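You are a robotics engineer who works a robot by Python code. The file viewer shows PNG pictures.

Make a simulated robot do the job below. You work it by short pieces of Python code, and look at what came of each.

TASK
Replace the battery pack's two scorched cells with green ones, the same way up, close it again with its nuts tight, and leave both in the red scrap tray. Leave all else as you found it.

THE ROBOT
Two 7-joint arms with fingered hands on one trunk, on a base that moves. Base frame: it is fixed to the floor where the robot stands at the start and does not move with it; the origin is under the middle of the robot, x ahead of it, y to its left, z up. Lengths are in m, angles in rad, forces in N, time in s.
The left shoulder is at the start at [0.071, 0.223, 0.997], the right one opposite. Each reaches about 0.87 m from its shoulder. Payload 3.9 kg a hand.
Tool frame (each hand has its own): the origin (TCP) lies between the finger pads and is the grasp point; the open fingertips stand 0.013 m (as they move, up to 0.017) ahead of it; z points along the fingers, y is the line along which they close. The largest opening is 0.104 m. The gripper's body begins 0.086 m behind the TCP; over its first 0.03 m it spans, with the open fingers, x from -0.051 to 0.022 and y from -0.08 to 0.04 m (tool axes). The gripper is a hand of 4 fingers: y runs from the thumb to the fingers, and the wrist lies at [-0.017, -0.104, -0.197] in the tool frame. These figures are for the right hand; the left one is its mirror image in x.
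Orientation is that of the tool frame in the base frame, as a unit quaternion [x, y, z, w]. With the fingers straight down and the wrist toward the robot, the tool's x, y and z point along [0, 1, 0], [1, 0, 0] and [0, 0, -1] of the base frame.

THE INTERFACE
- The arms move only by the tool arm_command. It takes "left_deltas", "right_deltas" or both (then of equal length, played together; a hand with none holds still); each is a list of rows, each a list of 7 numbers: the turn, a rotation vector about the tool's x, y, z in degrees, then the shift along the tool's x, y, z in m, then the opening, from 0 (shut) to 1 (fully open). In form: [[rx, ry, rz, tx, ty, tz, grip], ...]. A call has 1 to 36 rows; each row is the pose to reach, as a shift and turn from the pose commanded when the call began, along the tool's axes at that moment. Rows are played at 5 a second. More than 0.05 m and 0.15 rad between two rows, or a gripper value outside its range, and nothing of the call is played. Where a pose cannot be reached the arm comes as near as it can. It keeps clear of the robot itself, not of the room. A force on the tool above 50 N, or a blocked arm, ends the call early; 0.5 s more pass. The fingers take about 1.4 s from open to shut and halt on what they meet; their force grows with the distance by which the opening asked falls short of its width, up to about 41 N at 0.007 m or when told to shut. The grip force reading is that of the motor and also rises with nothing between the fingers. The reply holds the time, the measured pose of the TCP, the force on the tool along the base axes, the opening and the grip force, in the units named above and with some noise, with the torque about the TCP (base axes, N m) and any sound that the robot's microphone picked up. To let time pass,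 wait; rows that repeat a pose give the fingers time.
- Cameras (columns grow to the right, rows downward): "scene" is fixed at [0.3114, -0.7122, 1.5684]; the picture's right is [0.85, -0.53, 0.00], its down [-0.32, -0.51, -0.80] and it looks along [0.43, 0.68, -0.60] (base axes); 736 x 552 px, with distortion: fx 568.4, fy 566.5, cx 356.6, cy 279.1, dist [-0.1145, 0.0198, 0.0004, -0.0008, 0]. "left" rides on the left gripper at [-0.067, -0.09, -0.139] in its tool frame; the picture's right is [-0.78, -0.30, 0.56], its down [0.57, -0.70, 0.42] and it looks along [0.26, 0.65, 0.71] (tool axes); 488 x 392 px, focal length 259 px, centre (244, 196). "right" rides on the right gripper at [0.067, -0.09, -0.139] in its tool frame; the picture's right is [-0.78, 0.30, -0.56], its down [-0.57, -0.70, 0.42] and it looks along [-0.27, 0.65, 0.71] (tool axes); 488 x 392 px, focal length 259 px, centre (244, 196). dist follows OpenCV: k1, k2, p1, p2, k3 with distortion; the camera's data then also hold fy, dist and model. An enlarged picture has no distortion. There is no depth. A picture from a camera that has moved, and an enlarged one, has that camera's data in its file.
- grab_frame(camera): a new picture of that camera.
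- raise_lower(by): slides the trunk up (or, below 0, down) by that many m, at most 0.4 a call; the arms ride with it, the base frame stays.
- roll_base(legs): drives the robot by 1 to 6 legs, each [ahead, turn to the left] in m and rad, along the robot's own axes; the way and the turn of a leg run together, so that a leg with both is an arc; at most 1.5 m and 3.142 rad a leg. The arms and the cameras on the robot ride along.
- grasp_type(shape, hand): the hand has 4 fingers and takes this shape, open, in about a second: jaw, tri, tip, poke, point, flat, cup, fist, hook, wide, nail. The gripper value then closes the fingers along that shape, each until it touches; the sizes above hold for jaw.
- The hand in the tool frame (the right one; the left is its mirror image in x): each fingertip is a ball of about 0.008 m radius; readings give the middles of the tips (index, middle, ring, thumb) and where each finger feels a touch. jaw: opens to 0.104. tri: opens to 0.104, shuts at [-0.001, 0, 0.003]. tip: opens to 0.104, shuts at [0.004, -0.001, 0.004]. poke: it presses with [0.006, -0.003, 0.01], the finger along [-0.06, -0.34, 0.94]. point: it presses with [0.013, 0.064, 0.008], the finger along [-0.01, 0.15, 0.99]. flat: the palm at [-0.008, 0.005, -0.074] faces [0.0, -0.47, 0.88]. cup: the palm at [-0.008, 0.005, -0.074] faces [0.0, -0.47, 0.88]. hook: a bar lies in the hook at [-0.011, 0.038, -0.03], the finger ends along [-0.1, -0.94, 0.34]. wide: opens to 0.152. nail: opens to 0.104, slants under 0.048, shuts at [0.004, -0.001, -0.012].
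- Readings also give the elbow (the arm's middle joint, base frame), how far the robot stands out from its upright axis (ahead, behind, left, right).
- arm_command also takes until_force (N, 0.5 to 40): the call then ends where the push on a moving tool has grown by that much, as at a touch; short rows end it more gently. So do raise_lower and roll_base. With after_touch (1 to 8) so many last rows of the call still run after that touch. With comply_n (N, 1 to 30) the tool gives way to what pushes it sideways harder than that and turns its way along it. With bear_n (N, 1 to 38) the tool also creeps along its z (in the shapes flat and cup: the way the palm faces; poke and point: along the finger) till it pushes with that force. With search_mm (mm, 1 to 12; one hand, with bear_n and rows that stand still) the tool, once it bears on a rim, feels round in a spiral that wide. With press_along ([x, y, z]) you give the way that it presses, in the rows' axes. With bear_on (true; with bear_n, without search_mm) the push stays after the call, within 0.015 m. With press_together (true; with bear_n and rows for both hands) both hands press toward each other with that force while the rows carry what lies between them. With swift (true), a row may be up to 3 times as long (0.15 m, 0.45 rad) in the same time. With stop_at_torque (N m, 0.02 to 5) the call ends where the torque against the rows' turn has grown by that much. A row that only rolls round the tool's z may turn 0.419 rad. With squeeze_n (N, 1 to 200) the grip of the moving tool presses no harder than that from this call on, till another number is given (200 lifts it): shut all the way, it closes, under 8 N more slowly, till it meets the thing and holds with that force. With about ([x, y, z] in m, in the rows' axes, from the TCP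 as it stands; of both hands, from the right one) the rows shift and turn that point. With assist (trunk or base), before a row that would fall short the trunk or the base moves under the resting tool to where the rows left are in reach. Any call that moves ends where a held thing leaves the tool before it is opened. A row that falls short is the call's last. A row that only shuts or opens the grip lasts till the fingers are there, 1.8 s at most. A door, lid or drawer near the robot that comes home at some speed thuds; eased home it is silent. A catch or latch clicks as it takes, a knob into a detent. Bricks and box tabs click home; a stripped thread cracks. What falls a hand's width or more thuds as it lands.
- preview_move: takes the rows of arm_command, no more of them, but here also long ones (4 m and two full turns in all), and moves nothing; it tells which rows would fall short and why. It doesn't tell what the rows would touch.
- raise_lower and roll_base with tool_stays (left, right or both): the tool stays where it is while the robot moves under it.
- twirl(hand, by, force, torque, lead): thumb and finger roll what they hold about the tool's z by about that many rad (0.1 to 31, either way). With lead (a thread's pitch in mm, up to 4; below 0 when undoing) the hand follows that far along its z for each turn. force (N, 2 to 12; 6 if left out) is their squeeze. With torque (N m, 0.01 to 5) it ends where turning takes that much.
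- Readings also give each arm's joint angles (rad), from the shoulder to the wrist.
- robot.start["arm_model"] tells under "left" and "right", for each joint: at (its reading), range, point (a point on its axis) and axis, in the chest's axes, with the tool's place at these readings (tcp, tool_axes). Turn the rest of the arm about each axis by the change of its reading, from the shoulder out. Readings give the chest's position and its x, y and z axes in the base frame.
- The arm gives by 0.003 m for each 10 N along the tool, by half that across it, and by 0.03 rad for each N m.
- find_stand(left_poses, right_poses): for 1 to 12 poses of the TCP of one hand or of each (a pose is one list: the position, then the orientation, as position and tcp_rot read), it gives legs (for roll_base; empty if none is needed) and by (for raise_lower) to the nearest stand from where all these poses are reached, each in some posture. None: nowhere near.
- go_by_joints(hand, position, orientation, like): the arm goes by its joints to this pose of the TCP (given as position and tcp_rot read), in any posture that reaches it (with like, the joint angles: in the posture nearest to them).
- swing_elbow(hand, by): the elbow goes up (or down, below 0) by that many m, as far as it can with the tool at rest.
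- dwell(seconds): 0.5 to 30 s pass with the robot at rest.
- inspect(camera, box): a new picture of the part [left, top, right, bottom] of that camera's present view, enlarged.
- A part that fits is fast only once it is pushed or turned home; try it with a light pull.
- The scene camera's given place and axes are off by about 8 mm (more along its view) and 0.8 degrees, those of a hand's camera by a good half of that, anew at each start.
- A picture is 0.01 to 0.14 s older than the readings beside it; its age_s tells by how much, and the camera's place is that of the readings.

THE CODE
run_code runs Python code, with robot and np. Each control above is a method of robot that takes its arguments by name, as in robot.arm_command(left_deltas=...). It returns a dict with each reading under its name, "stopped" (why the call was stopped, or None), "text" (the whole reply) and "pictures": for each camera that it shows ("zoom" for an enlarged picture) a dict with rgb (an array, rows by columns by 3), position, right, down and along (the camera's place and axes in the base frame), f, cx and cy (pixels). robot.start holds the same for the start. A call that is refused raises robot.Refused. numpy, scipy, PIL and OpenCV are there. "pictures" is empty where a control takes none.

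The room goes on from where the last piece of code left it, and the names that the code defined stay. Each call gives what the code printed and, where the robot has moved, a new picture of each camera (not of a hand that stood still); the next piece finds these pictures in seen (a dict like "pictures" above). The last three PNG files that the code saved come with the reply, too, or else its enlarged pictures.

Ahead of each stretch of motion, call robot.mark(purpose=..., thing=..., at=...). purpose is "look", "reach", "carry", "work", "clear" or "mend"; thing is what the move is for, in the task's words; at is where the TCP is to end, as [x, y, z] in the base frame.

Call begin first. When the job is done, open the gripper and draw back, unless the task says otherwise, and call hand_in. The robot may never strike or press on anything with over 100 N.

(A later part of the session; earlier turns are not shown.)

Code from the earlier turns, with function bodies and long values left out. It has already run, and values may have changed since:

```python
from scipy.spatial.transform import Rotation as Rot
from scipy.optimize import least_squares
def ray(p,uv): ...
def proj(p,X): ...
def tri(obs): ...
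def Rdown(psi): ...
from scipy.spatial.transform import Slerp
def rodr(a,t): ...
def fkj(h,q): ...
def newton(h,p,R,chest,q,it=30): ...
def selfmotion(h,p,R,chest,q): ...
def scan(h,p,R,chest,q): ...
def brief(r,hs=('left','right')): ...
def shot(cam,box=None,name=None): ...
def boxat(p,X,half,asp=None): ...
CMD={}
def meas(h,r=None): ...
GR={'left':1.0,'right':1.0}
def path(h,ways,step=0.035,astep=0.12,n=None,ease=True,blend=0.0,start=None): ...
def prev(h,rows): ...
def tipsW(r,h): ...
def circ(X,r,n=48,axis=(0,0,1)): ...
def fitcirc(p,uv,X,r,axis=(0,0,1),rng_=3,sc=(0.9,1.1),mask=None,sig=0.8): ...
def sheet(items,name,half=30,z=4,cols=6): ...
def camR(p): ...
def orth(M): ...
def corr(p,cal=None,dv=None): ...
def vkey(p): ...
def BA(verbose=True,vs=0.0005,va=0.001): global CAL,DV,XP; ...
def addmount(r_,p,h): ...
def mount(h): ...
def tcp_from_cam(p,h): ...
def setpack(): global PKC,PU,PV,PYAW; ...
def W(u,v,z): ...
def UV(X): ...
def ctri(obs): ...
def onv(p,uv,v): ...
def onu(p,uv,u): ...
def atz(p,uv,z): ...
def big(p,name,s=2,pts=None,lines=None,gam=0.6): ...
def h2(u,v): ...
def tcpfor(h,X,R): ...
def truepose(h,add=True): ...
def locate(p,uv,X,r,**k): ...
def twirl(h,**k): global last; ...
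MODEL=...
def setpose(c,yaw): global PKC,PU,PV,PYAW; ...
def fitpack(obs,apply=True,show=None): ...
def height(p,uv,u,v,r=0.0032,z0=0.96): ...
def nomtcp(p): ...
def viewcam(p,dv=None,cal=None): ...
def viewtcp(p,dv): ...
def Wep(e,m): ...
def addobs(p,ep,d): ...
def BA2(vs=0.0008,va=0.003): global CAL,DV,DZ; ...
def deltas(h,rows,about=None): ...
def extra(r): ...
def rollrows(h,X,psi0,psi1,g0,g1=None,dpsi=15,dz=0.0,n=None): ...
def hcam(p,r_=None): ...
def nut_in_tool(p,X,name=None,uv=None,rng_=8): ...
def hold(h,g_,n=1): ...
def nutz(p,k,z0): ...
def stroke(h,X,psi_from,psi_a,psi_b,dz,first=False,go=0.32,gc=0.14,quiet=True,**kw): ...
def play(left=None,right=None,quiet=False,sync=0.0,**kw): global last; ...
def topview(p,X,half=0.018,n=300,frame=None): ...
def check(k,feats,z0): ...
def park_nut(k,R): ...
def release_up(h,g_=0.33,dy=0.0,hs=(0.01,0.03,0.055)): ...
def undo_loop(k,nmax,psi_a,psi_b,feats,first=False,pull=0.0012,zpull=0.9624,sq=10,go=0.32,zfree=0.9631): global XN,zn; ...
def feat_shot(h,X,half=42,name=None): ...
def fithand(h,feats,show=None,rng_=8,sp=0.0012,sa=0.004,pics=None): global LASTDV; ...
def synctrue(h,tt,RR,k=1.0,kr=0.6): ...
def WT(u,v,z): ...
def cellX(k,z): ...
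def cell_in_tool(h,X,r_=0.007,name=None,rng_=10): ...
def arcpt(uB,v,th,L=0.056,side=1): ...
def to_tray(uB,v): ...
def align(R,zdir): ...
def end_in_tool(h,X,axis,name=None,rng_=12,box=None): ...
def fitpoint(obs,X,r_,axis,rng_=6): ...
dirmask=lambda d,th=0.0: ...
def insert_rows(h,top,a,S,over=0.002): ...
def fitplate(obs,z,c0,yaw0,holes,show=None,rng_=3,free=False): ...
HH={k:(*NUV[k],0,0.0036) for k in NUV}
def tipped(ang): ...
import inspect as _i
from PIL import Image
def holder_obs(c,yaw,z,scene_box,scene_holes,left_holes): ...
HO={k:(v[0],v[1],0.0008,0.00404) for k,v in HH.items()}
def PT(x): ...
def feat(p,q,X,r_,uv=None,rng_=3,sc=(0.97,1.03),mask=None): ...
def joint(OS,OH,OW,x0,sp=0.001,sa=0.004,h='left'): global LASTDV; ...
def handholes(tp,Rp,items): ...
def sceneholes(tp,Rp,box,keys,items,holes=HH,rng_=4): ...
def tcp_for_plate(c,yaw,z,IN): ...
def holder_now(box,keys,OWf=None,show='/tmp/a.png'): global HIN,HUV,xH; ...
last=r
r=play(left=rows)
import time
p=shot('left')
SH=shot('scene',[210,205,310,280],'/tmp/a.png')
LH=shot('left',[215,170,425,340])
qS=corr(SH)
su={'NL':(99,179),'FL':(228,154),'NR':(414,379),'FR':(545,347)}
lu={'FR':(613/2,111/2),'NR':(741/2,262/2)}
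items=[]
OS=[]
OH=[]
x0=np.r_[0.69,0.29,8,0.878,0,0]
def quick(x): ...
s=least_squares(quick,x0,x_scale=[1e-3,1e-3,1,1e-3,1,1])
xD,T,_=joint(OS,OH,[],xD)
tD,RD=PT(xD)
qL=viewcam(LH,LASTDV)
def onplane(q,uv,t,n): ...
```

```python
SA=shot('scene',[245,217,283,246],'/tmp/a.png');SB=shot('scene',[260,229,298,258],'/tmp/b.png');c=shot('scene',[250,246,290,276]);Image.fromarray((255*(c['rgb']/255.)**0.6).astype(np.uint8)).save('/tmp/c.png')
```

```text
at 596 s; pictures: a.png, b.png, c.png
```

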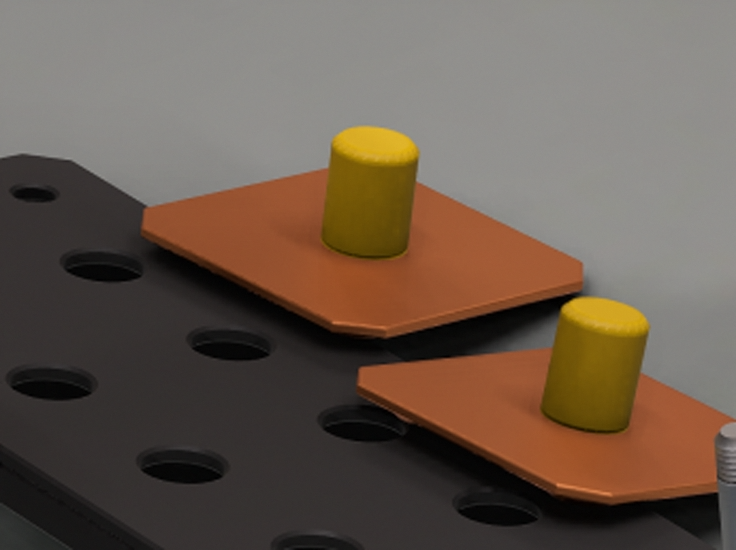

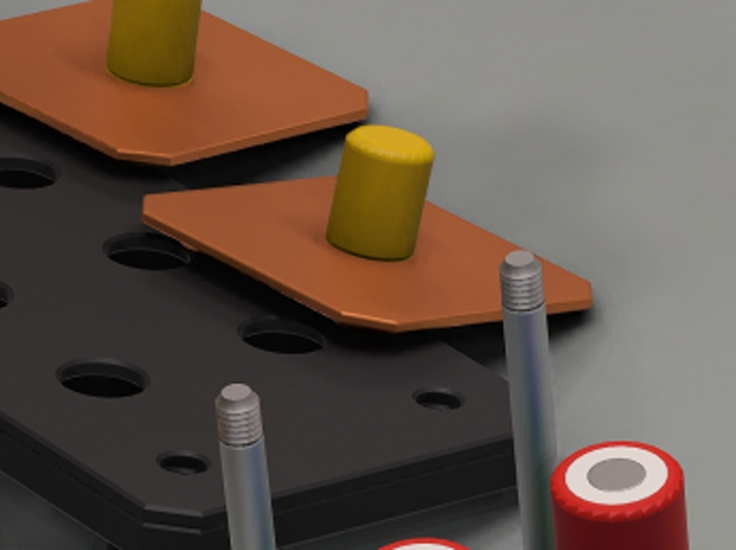

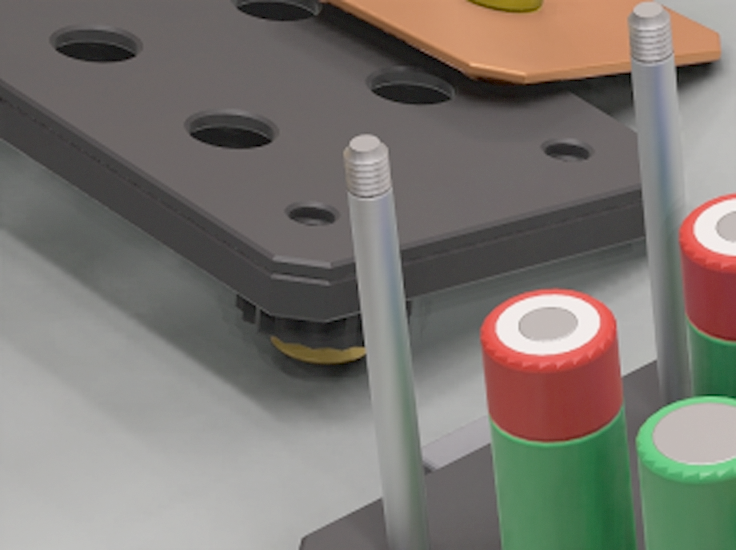

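```python
def lverts(a,b,c):
    return {'Ln':(-a,-b+c),'Nl':(-a+c,-b),'Nr':(a-c,-b),'Rn':(a,-b+c),'Rf':(a,b-c),'Fr':(a-c,b),'Fl':(-a+c,b),'Lf':(-a,b-c)}
qA=corr(SA);qB=corr(SB)
obsA=[(qA,{'Ln':(147,207),'Nl':(144,226),'Nr':(331,324),'Rn':(385,327),'Rf':(582,279),'Fr':(581,263),'P':(375,143)}),
      (qL,{k:np.array(v)/2 for k,v in {'Lf':(97,322),'Ln':(125,432),'Nl':(149,433),'Nr':(286,313),'Rn':(291,291),'Rf':(239,193),'Fr':(220,194),'P':(141,272)}.items()})]
obsB=[(qB,{'Ln':(147,195),'Nl':(144,211),'Nr':(341,316),'Rn':(397,320),'Rf':(591,294),'Fr':(588,282),'P':(389,142)}),
      (qL,{k:np.array(v)/2 for k,v in {'Lf':(300,205),'Ln':(347,295),'Nl':(374,295),'Nr':(535,157),'Rn':(539,132),'Rf':(464,57),'Fr':(443,60),'Fl':(308,180),'P':(365,125)}.items()})]
def lres(x,dims,obs):
    t,R=PT(x);V=lverts(*dims[:3]);o=[]
    for q,d in obs:
        for k,uv in d.items():
            X=t+R@(np.array([0,0,dims[3]]) if k=='P' else np.r_[V[k],0]);o.append((proj(q,X)-uv)*np.linalg.norm(X-q['position'])/q['f']*1000)
    return np.concatenate(o)
s=least_squares(lambda y:np.r_[lres(y[:6],y[12:],obsA),lres(y[6:12],y[12:],obsB)],np.r_[0.73,0.34,12,0.875,0,12,0.735,0.27,12,0.875,0,12,0.028,0.027,0.005,0.016],x_scale=[1e-3,1e-3,1,1e-3,1,1]*2+[1e-3]*4,loss='soft_l1',f_scale=0.4)
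xA,xB,LD=s.x[:6],s.x[6:12],s.x[12:];print(xA,xB,LD,s.fun.round(1))
for x in (xA,xB):
    t,R=PT(x);print('post top',t+R[:,2]*LD[3],'in holder',(RD.T@(t-tD)*1000).round(1))
    for u in(-.017,.017):
        for v in(-.017,.017):
            X=t+R@np.array([u,v,0]);print('  peg',u,v,'top-face z over table %.1f'%((X[2]-0.861)*1000),'in holder',(RD.T@(X-tD)*1000).round(1))
c,rr,Q=fitcirc(qA,(375,145),PT(xA)[0]+[0,0,0.016],0.0065,axis=PT(xA)[1][:,2],rng_=3,sc=(0.8,1.2));print(rr,MODEL['pL'])
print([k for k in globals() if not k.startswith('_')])
```

```text
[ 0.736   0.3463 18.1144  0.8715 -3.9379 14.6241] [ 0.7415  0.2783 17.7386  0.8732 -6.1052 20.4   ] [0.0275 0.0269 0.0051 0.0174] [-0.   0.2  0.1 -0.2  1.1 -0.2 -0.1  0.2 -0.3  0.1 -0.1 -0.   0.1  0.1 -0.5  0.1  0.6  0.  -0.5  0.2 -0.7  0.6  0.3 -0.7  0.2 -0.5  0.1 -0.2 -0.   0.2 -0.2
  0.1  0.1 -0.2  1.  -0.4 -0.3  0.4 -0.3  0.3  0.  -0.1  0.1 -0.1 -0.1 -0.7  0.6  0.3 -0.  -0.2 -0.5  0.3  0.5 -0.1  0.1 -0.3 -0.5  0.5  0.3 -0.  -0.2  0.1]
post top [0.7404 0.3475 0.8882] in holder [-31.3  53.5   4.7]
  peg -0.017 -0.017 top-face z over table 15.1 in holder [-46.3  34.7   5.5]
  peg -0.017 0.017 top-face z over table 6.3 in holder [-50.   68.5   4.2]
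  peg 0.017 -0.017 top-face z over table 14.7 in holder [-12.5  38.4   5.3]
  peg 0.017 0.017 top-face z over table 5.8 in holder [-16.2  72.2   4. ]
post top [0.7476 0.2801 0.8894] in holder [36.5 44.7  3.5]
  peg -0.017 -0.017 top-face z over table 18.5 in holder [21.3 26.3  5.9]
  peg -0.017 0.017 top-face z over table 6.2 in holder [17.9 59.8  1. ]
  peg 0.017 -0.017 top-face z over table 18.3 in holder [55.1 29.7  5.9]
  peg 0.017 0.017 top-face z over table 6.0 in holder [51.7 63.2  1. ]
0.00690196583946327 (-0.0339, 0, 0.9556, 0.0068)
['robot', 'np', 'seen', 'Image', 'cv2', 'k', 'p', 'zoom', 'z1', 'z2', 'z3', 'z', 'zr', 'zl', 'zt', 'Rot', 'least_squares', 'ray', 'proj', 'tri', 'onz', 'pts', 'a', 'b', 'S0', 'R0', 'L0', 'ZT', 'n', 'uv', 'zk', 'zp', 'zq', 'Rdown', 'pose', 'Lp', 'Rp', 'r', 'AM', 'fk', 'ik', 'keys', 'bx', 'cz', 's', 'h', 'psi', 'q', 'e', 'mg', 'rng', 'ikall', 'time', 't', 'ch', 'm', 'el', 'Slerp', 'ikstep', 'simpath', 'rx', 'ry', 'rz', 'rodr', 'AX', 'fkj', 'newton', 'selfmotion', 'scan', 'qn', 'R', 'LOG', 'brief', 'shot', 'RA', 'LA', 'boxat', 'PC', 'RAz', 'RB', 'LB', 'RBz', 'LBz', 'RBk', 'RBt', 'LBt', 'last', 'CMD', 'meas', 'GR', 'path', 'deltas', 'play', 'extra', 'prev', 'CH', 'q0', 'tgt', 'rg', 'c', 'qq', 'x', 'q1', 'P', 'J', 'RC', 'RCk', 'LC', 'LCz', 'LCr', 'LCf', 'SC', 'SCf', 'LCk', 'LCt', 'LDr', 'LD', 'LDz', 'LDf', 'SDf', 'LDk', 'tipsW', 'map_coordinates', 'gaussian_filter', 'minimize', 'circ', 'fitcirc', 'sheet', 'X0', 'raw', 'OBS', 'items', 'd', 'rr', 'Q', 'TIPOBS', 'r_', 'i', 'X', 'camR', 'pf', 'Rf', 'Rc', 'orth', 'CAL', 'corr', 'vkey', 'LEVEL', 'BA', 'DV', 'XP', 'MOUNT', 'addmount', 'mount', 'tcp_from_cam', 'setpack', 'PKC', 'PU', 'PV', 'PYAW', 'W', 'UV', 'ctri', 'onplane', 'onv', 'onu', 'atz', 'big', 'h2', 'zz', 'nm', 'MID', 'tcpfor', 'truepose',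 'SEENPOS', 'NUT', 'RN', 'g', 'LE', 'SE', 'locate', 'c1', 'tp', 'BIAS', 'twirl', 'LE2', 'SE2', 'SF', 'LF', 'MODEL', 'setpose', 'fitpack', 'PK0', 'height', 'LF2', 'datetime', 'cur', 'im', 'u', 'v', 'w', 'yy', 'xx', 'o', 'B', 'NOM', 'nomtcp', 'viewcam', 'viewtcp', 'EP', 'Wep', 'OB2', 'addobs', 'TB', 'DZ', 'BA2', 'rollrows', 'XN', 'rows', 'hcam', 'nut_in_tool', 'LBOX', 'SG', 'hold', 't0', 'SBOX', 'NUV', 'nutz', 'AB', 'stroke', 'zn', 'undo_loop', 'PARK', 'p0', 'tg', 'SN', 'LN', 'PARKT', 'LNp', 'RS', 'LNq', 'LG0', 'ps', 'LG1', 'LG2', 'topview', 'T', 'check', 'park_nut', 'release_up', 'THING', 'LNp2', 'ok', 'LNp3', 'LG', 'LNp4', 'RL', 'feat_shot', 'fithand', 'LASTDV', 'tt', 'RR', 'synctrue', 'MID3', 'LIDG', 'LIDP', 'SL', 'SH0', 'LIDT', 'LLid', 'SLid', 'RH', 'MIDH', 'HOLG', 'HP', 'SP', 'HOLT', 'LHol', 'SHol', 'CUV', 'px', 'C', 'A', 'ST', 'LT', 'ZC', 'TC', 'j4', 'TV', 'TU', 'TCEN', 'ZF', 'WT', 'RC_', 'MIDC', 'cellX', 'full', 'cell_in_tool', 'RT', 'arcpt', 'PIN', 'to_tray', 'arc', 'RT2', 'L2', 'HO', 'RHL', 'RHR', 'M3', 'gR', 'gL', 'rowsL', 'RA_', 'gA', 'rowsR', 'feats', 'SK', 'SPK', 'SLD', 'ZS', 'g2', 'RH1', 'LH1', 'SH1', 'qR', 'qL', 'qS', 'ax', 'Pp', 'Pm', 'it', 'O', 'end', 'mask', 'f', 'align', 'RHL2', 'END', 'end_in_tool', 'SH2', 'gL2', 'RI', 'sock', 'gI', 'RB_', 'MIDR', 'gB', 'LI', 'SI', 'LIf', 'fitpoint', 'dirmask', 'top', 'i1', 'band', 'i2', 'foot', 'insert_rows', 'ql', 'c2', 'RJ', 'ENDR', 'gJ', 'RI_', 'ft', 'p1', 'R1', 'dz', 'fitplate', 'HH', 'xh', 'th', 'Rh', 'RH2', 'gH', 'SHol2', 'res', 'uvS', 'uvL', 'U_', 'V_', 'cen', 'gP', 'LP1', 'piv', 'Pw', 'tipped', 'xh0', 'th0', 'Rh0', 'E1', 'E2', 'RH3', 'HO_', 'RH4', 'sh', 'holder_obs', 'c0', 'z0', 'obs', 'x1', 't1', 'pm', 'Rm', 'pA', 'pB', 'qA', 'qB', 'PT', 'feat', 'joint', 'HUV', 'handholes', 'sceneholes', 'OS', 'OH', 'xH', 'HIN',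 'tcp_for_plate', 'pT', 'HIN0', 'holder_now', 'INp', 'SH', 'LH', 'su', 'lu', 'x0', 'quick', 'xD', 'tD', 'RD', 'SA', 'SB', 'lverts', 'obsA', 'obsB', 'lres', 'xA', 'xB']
at 596 s; pictures: none, as the robot has not moved
```

```python
FLIP=np.diag([-1,1,-1.])
MIDP=np.array([0.0004,0.0010,0.0033])
HP_=0.0165
def linkgrip(x,back=0.0,depth=0.0058,frac=1.0):
    t,R=PT(x);Rt=PT(np.r_[x[:4],x[4]*frac,x[5]*frac])[1]@FLIP;X=t+R[:,2]*(HP_-depth+back);return X-Rt@MIDP,Rt
for x in (xB,xA):
    p1,R1_=linkgrip(x,0.03);p2,_=linkgrip(x)
    rows=path('left',[(p1,R1_,0.3),(p2,R1_,0.3)])
    print(p2,robot.preview_move(left_deltas=deltas('left',rows))['text'])
```

```text
[0.7456 0.2791 0.8867] every row is in reach
left fingertips at the last pose, as now bent (base frame): [[0.783, 0.28, 0.869], [0.777, 0.3, 0.869], [0.751, 0.31, 0.94], [0.711, 0.267, 0.899]]
[0.7388 0.3466 0.8852] every row is in reach
left fingertips at the last pose, as now bent (base frame): [[0.778, 0.348, 0.871], [0.771, 0.368, 0.872], [0.738, 0.376, 0.94], [0.703, 0.333, 0.893]]
at 596 s; pictures: scene
```

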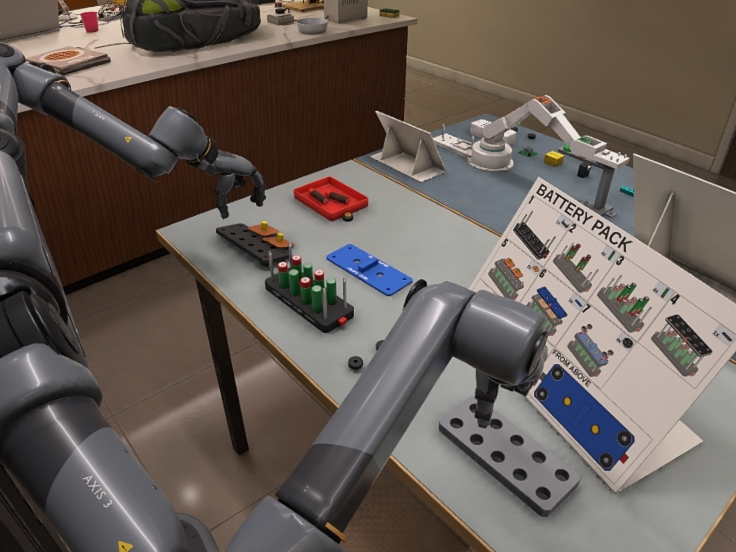

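```python
gB_,RB2=linkgrip(xB);p1,_=linkgrip(xB,0.018)
robot.mark(purpose='mend',thing='right copper link',at=[float(v) for v in gB_])
r=play(left=path('left',[(linkgrip(xB,0.05)[0],RB2,0.33),(p1,RB2,0.33)],blend=0.5))
def post_in_tool(X,axis,name='/tmp/a.png',rng_=12):
    full=hcam(shot('left'));p=shot('left',boxat(full,X,60));q=hcam(p)
    c,rr,Q=fitcirc(q,proj(q,X),X,0.0063,axis=axis,rng_=rng_,sc=(0.9,1.1))
    Xs=onplane(q,c,X,np.array(axis));tt,RR=q['tcp'];sheet([(p,c,Q)],name,half=150,z=2,cols=1)
    print('post seen',Xs,'r %.4f'%rr,'diff mm',((Xs-X)*1000).round(1),'in tool',(RR.T@(Xs-tt)*1000).round(1),'tcp-cmd',((tt-CMD['left'][0])*1000).round(1));return Xs,tt,RR
t,R=PT(xB);Xs,tt,RR=post_in_tool(t+R[:,2]*HP_,R[:,2])
```

```text
left err mm [ 2.4 -0.9  1.3] deg [-0.23  0.22  0.09]
left [0.7543 0.28   0.9047] F [1.4, 0.2, 0.2] T [0.01, 0.01, 0.0] w 0.0335 gf 0.1 q [1.403, 1.302, -1.663, 1.822, 1.361, -1.044, 1.206]
stopped: None t 597.7
post seen [0.7468 0.2805 0.8887] r 0.0069 diff mm [-0.4  0.5  0.1] in tool [ 2.2 -0.1 16.9] tcp-cmd [ 1.7 -0.7  1. ]
at 598 s; pictures: scene, left, a.png
```

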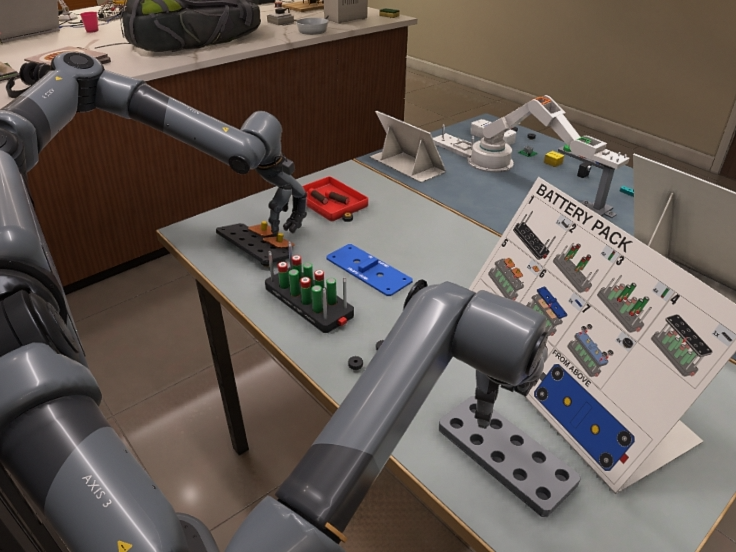

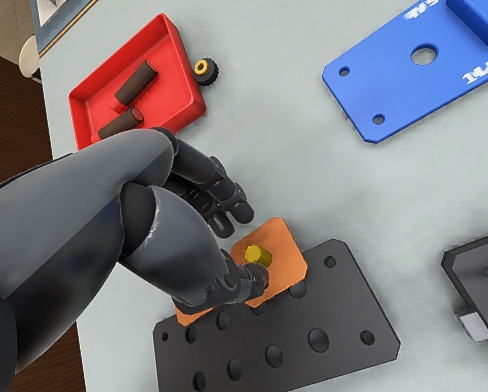

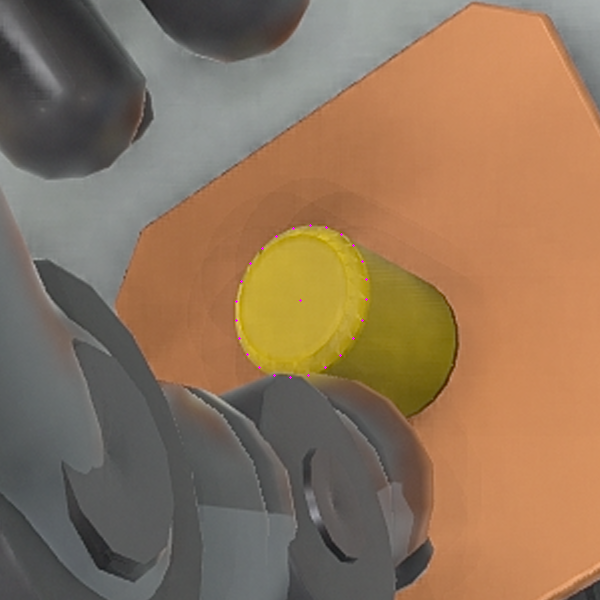

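```python
synctrue('left',tt,RR,0.6,0.3)
Xg=Xs-PT(xB)[1][:,2]*0.005;pg=Xg-RB2@MIDP
rows=path('left',[(pg,RB2,0.27)],n=3)
r=play(left=rows)
```

```text
left err mm [1.5 0.1 0.9] deg [-0.05  0.09  0.07]
left [0.747  0.2797 0.8884] F [-1.4, -0.2, 1.6] T [-0.02, -0.02, 0.01] w 0.0291 gf 0.1 q [1.374, 1.306, -1.674, 1.845, 1.319, -1.019, 1.237]
stopped: None t 598.8
at 599 s; pictures: scene, left
```

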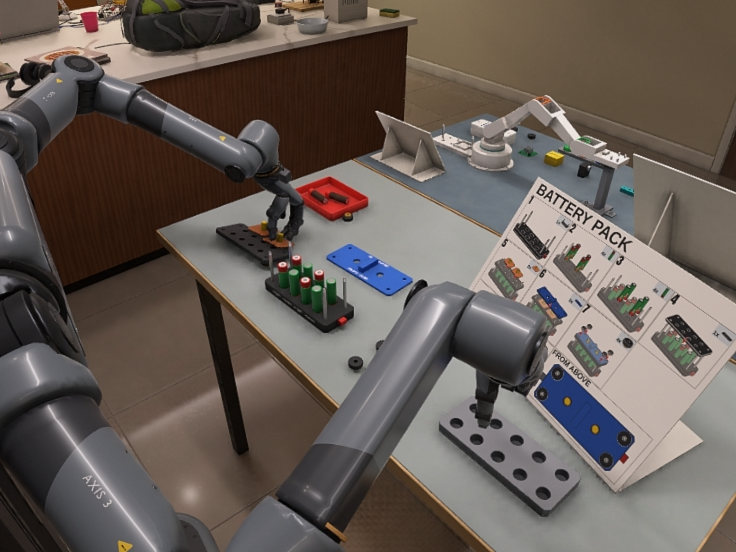

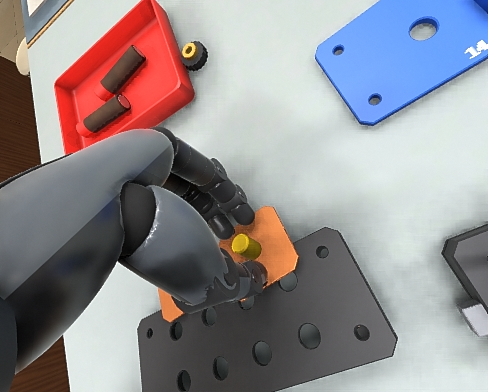

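```python
if abs(last['left_ft_force'][2])<3 and not last['stopped']:
    r=play(left=hold('left',0.02),squeeze_n=10);print(r.get('left_touch'),r['left_fingertips'])
s=shot('scene',[235,200,315,260],'/tmp/a.png');p=shot('left',[170,160,330,290],'/tmp/b.png')
```

```text
left err mm [ 1.7 -0.   0.6] deg [-0.05  0.09  0.07]
left [0.7472 0.2796 0.8881] F [0.1, 1.5, -0.4] T [0.0, 0.01, 0.02] w 0.0083 gf 7.3 q [1.374, 1.306, -1.674, 1.843, 1.319, -1.018, 1.237]
stopped: None t 600.5
>> left_mean force: [0.01, 0.07, -0.02]
>> left_touch: [[-0.0034, 0.0062, 0.0038], [0.0056, 0.0047, 0.0026], -, [0.0013, -0.0059, 0.0021]]
>> right_mean force: [-0.02, 0.14, 0.15]
[[-0.0034, 0.0062, 0.0038], [0.0056, 0.0047, 0.0026], None, [0.0013, -0.0059, 0.0021]] [[-0.0078, 0.0096, 0.0045], [0.0099, 0.0089, 0.0029], [0.0302, -0.0078, -0.0592], [-0.0001, -0.013, 0.0023]]
at 600 s; pictures: scene, left, a.png, b.png
```

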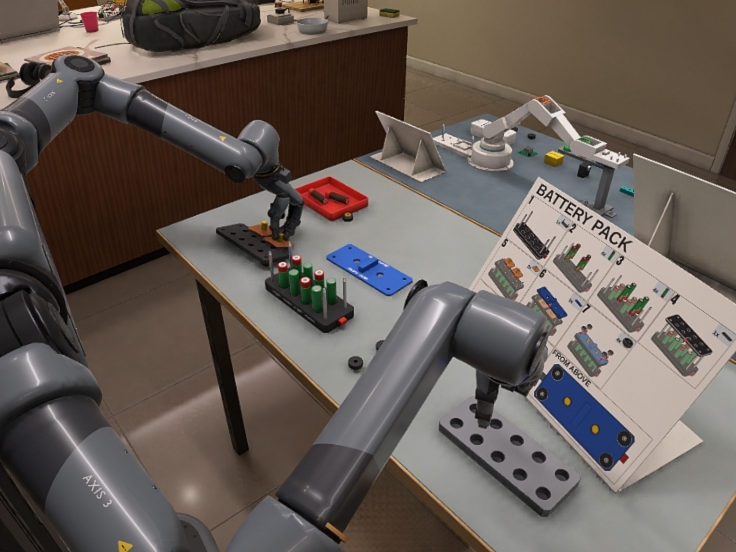

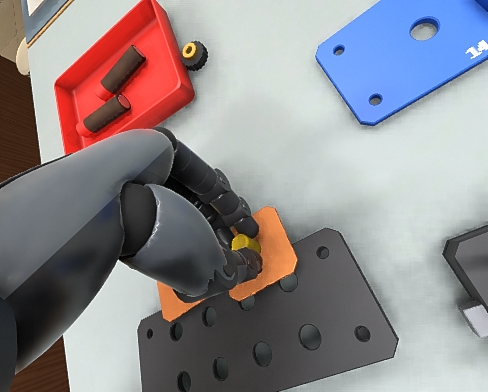

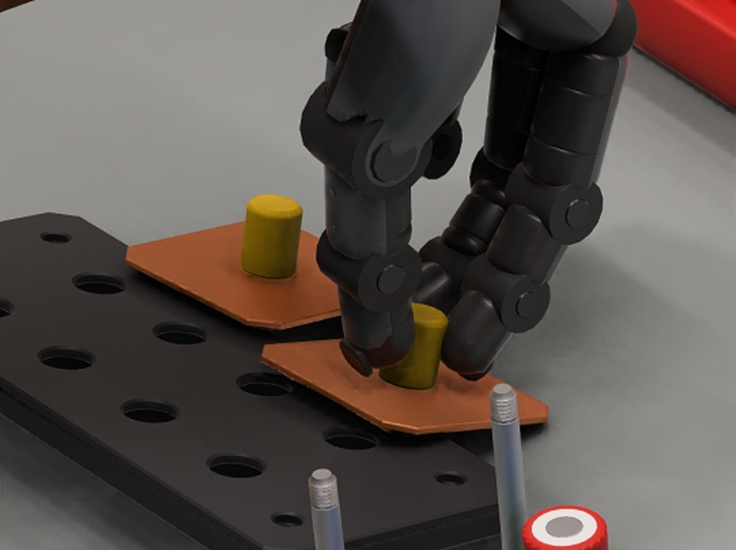

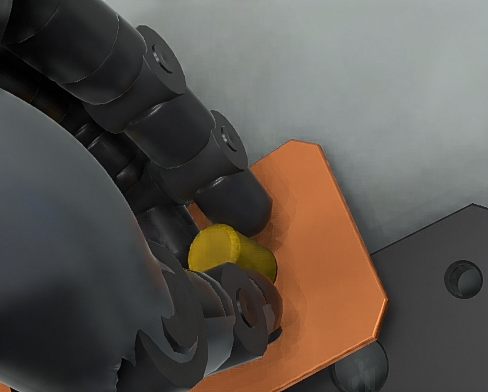

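```python
RLK=Rdown(PYAW)
PKB=np.array([0.802,0.255]);PKA=np.array([0.802,0.335])
zrel=0.861+0.0058+0.0165-0.0050+0.0033
robot.mark(purpose='mend',thing='right copper link',at=[0.802,0.255,zrel])
p0,R0=CMD['left']
rows=[(p0+np.array([0.3,0,1])*dz,R0,0.02) for dz in (0.003,0.007,0.012)]
rows+=path('left',[(np.array([0.775,0.268,0.907]),Slerp([0,1],Rot.from_matrix([R0,RLK]))(0.55).as_matrix(),0.02),(np.r_[PKB,zrel+0.008],RLK,0.02)],start=rows[-1][:2],blend=0.5)
r=play(left=rows);print(r.get('left_touch'))
s=shot('scene',[205,190,345,295],'/tmp/a.png')
```

```text
left err mm [ 0.8 -0.5 -1.7] deg [ 0.43 -0.2   0.15]
left [0.8028 0.2545 0.8879] F [-0.4, -0.3, -1.5] T [0.03, -0.01, 0.0] w 0.0058 gf 10.3 q [1.299, 1.26, -1.707, 1.869, 0.728, -0.859, 1.531]
stopped: None t 602.6
>> left_touch: [[-0.0041, 0.0055, 0.0037], [0.0071, 0.0039, 0.0024], -, [0.0014, -0.0058, 0.0027]]
[[-0.0041, 0.0055, 0.0037], [0.0071, 0.0039, 0.0024], None, [0.0014, -0.0058, 0.0027]]
at 603 s; pictures: scene, left, a.png
```

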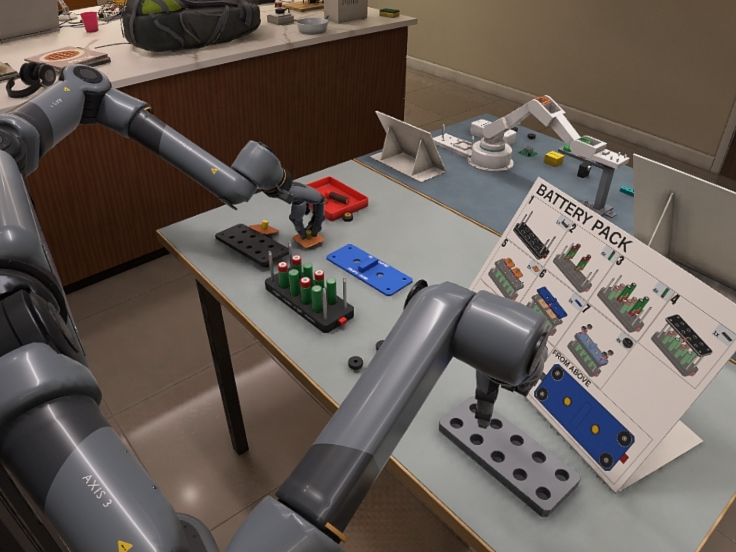

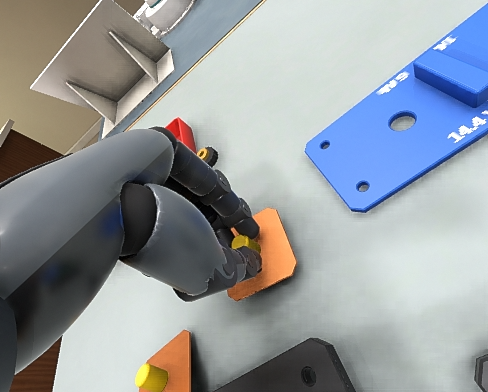

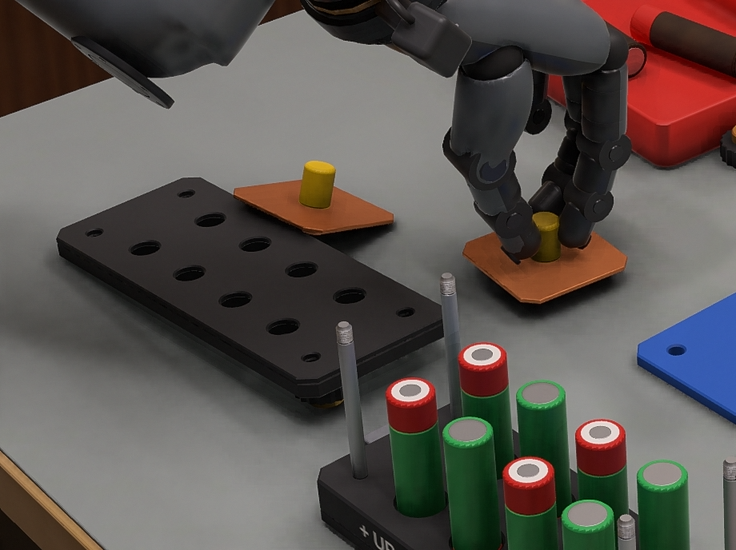

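```python
p0,R0=CMD['left']
rows=[(np.r_[p0[:2],z],R0,0.02) for z in (zrel+0.004,zrel+0.001,zrel-0.001)]
r=play(left=rows,until_force=2.5);print(r.get('left_touch'))
SA=shot('scene',[245,214,283,243],'/tmp/a.png');SH=shot('scene',[210,205,310,280],'/tmp/b.png')
```

```text
left err mm [ 1.7  1.1 -0.5] deg [ 0.26 -0.22  0.24]
left [0.8037 0.2561 0.8801] F [-0.5, -0.8, 0.9] T [0.0, -0.03, -0.01] w 0.0059 gf 10.0 q [1.283, 1.25, -1.707, 1.852, 0.714, -0.848, 1.539]
stopped: None t 603.5
>> left_touch: [[-0.0038, 0.0049, 0.0042], [0.007, 0.0047, 0.0024], -, [0.0012, -0.0062, 0.0014]]
[[-0.0038, 0.0049, 0.0042], [0.007, 0.0047, 0.0024], None, [0.0012, -0.0062, 0.0014]]
at 603 s; pictures: scene, left, a.png, b.png
```

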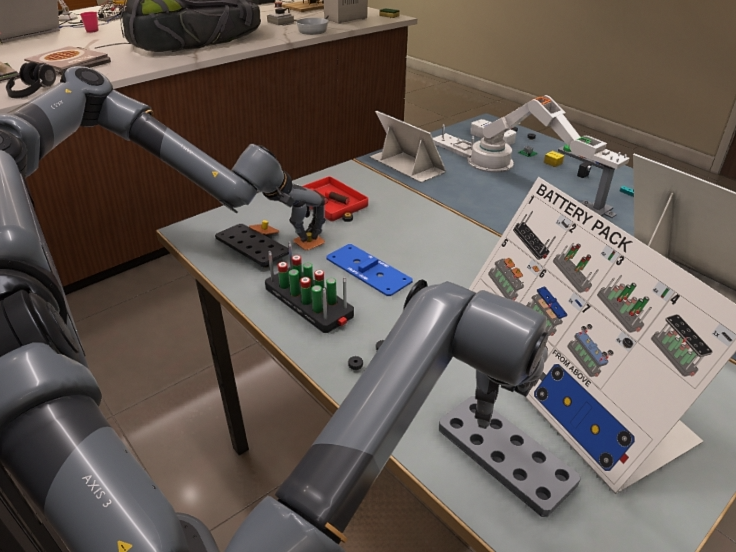

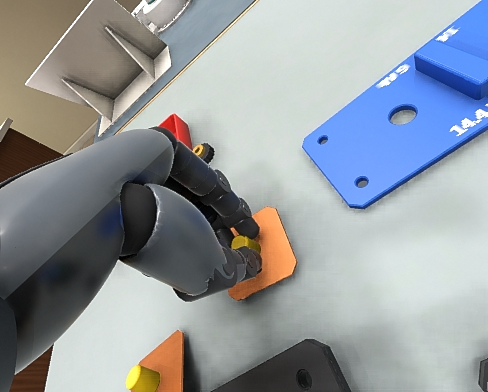

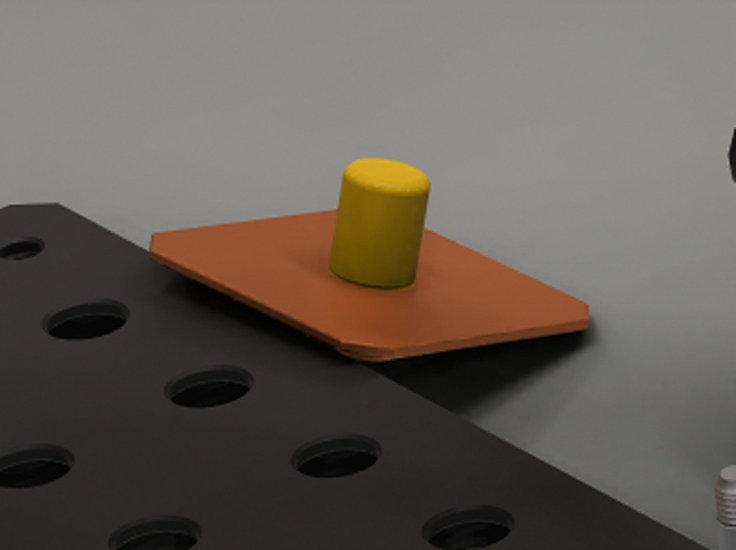

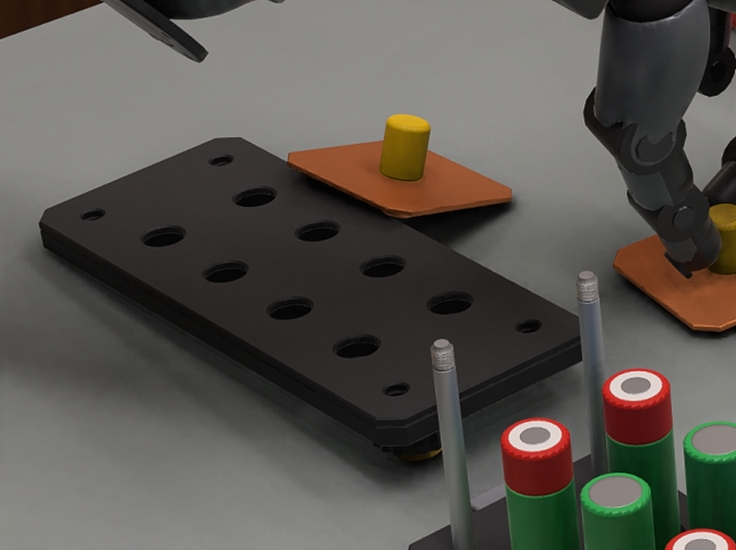

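```python
qA=corr(SA);LF_=hcam(shot('left'))
obsA=[(qA,{'Ln':(153,234),'Nl':(151,251),'Nr':(340,343),'Rn':(395,347),'Rf':(589,320),'Fr':(588,305),'P':(387,174)}),(LF_,{'P':(135.5,378),'Rf':(183,331),'Fr':(177,330)})]
s=least_squares(lambda y:lres(y,LD,obsA),xA,x_scale=[1e-3,1e-3,1,1e-3,1,1],loss='soft_l1',f_scale=0.4);xA2=s.x;print(xA2,s.fun.round(1))
gA_,RA2=linkgrip(xA2)
LKB_T=meas('left')
robot.mark(purpose='mend',thing='left copper link',at=[float(v) for v in gA_])
p0,R0=CMD['left']
rows=hold('left',0.3)
rows+=path('left',[(p0+[0,0,0.022],R0,0.3),(linkgrip(xA2,0.04)[0],RA2,0.3),(linkgrip(xA2,0.016)[0],RA2,0.3)],blend=0.4)
rows=[(a,b,0.3) for a,b,c in rows]
print(np.array([x[0] for x in rows]))
r=play(left=rows)
t,R=PT(xA2);Xs,tt,RR=post_in_tool(t+R[:,2]*HP_,R[:,2])
```

```text
[ 0.7365  0.3438 18.3492  0.8745 -6.2966 17.8527] [ 0.2  0.4  0.2 -0.1  1.1 -0.1 -0.2  0.4 -0.2 -0.3 -0.1 -0.2 -0.1  0.2 -2.5 -0.2 -0.   1.1  1.2 -0. ]
[[0.802  0.255  0.8806]
 [0.8009 0.2571 0.8971]
 [0.7896 0.2784 0.9084]
 [0.7756 0.3048 0.9149]
 [0.7616 0.3313 0.9215]
 [0.7492 0.3473 0.9156]
 [0.7449 0.3463 0.9032]]
left err mm [ 0.7  1.8 -2.2] deg [-0.03  0.35 -0.03]
left [0.7456 0.3481 0.901 ] F [0.3, -0.7, 0.5] T [0.01, 0.01, 0.03] w 0.0314 gf 0.1 q [1.377, 1.44, -1.698, 1.833, 1.351, -0.944, 1.11]
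stopped: None t 606.3
post seen [0.7416 0.3492 0.8896] r 0.0068 diff mm [ 0.1  3.6 -0.4] in tool [ 2.2  0.8 11.6] tcp-cmd [ 0.3  1.7 -2.4]
at 606 s; pictures: scene, left, a.png
```

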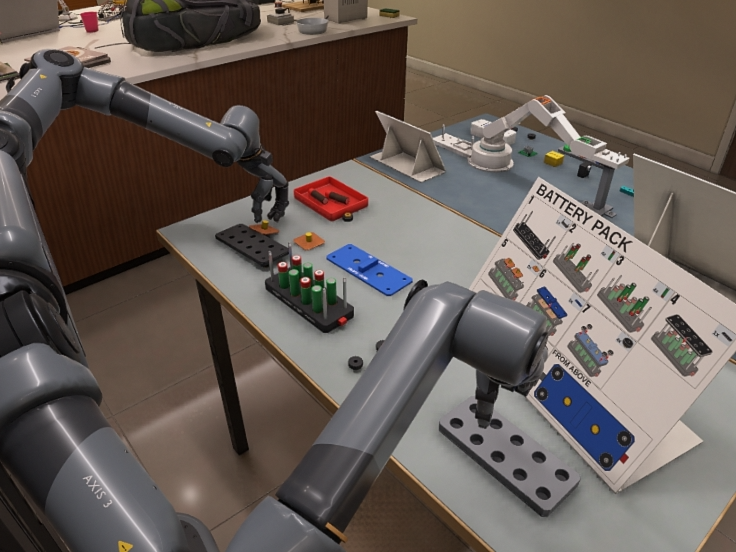

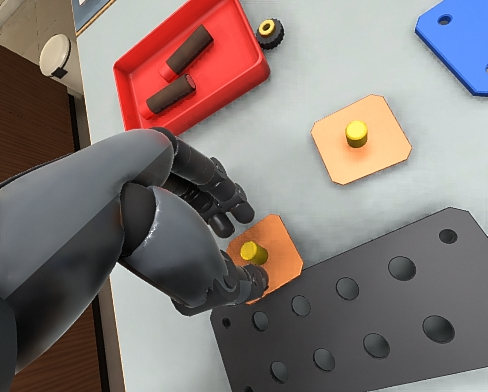

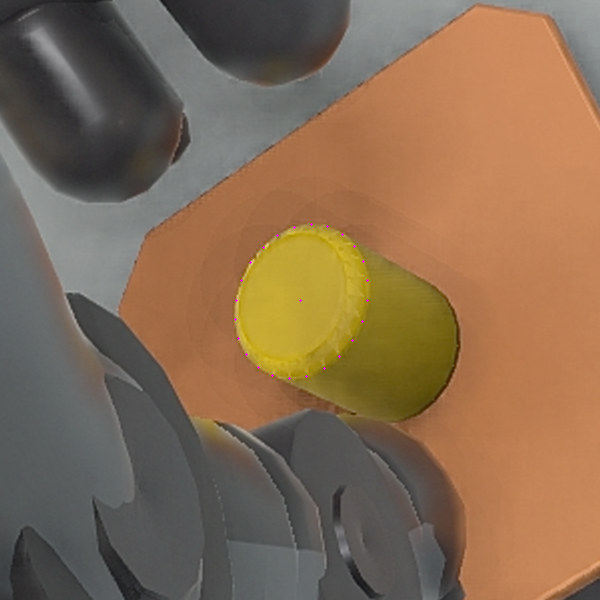

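```python
def post_tri(X,axis,sbox=None,sp=None):
    full=hcam(shot('left'));p=shot('left',boxat(full,X,60));q=hcam(p)
    c,rr,Q=fitcirc(q,proj(q,X),X,0.0068,axis=axis,rng_=12,sc=(0.97,1.03))
    s=sp or shot('scene',sbox);qs=corr(s)
    c2,rr2,Q2=fitcirc(qs,proj(qs,X),X,0.0068,axis=axis,rng_=8,sc=(0.97,1.03))
    Xs,e=tri([(q,c),(qs,c2)]);tt,RR=q['tcp'];sheet([(p,c,Q),(s,c2,Q2)],'/tmp/a.png',half=100,z=2,cols=2)
    print('post',Xs,'gap',np.round(e,4),'in tool',(RR.T@(Xs-tt)*1000).round(1),'tcp-cmd',((tt-CMD['left'][0])*1000).round(1));return Xs,tt,RR
Xs,tt,RR=post_tri(Xs+[0,0,-0.002],R[:,2],sp=SA)
```

```text
post [0.7423 0.349  0.8892] gap [0.0008 0.0008] in tool [ 1.8  1.6 11.8] tcp-cmd [ 0.3  1.7 -2.4]
at 606 s; pictures: a.png
```

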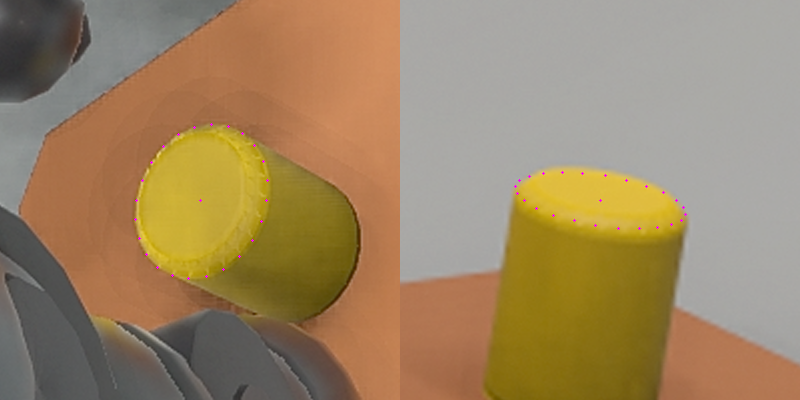

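```python
MIDP=np.array([0.0009,0.0002,0.0033])
synctrue('left',tt,RR,0.65,0.3)
Xg=Xs-PT(xA2)[1][:,2]*0.0052;pg=Xg-RA2@MIDP
r=play(left=path('left',[(pg,RA2,0.25)],n=3))
if abs(last['left_ft_force'][2])<3 and not last['stopped']:
    r=play(left=hold('left',0.03),squeeze_n=9);print(r.get('left_touch'),r['left_fingertips'])
s=shot('scene',[230,195,310,255],'/tmp/a.png')
```

```text
left err mm [-0.7 -1.   1.5] deg [ 0.06  0.28 -0.04]
left [0.7412 0.3469 0.8889] F [0.4, -0.4, 0.3] T [0.0, -0.01, 0.03] w 0.0258 gf 0.0 q [1.354, 1.436, -1.707, 1.841, 1.319, -0.923, 1.134]
stopped: None t 607.4
left err mm [-0.6 -0.8  1.5] deg [ 0.06  0.28 -0.04]
left [0.7413 0.3471 0.8889] F [-0.3, -0.4, 0.6] T [0.03, 0.02, 0.03] w 0.0088 gf 6.1 q [1.354, 1.436, -1.707, 1.841, 1.319, -0.923, 1.134]
stopped: None t 609.1
>> left_mean force: [0.15, -0.1, 0.0]
>> left_touch: [[-0.0027, 0.0045, 0.0034], [0.0083, 0.006, 0.0039], -, [0.0008, -0.0059, 0.0025]]
>> right_mean force: [0.07, -0.17, 0.02]
[[-0.0027, 0.0045, 0.0034], [0.0083, 0.006, 0.0039], None, [0.0008, -0.0059, 0.0025]] [[-0.0068, 0.008, 0.0028], [0.0111, 0.0097, 0.0044], [0.0304, -0.007, -0.0579], [-0.0005, -0.0131, 0.0024]]
at 609 s; pictures: scene, left, a.png
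```

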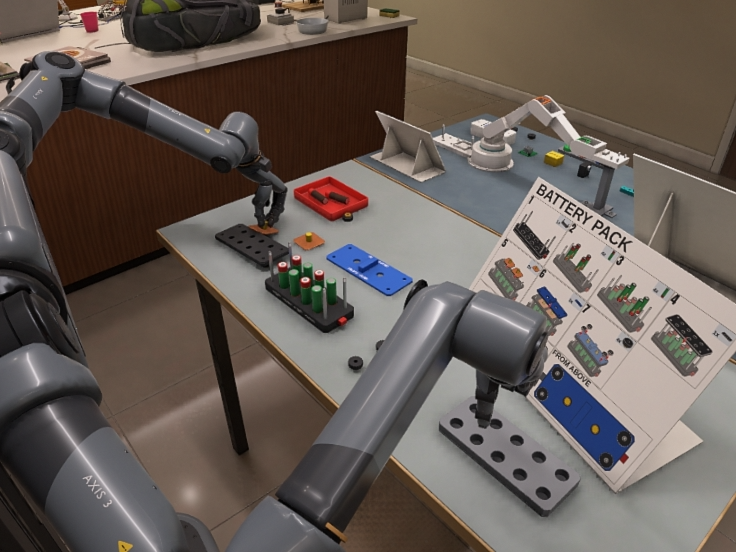

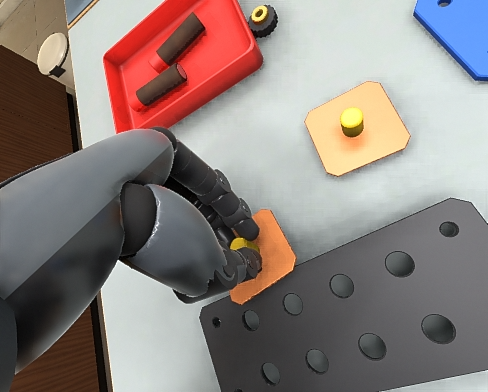

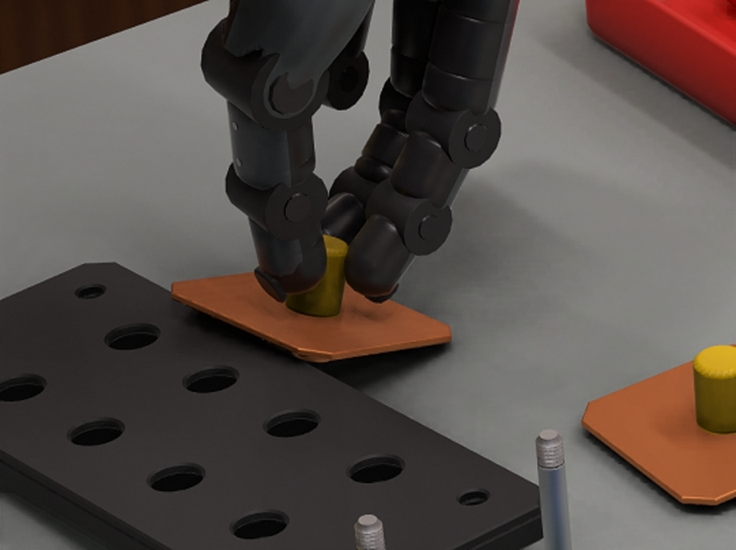

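```python
robot.mark(purpose='mend',thing='left copper link',at=[0.802,0.335,zrel])
p0,R0=CMD['left']
rows=[(p0+np.array([0.3,0,1])*dz,R0,0.03) for dz in (0.004,0.010)]
rows+=path('left',[(np.array([0.772,0.342,0.903]),Slerp([0,1],Rot.from_matrix([R0,RLK]))(0.55).as_matrix(),0.03),(np.r_[PKA,zrel+0.007],RLK,0.03)],start=rows[-1][:2],blend=0.5)
rows+=[(np.r_[PKA,z],RLK,0.03) for z in (zrel+0.003,zrel+0.0005)]
r=play(left=rows);print(r.get('left_touch'))
SH=shot('scene',[210,205,310,280],'/tmp/b.png');s=shot('scene',[260,200,340,260],'/tmp/a.png')
```

```text
left err mm [ 2.2 -2.3  0.5] deg [0.  0.  0.4]
left [0.8042 0.3327 0.8826] F [0.0, 0.4, 0.0] T [0.01, 0.0, -0.01] w 0.0074 gf 9.1 q [1.279, 1.381, -1.737, 1.812, 0.785, -0.703, 1.401]
stopped: None t 611.1
>> left_touch: [[-0.0025, 0.0054, 0.004], [0.0084, 0.006, 0.0035], -, [0.0009, -0.0068, 0.0019]]
[[-0.0025, 0.0054, 0.004], [0.0084, 0.006, 0.0035], None, [0.0009, -0.0068, 0.0019]]
at 611 s; pictures: scene, left, b.png, a.png
```

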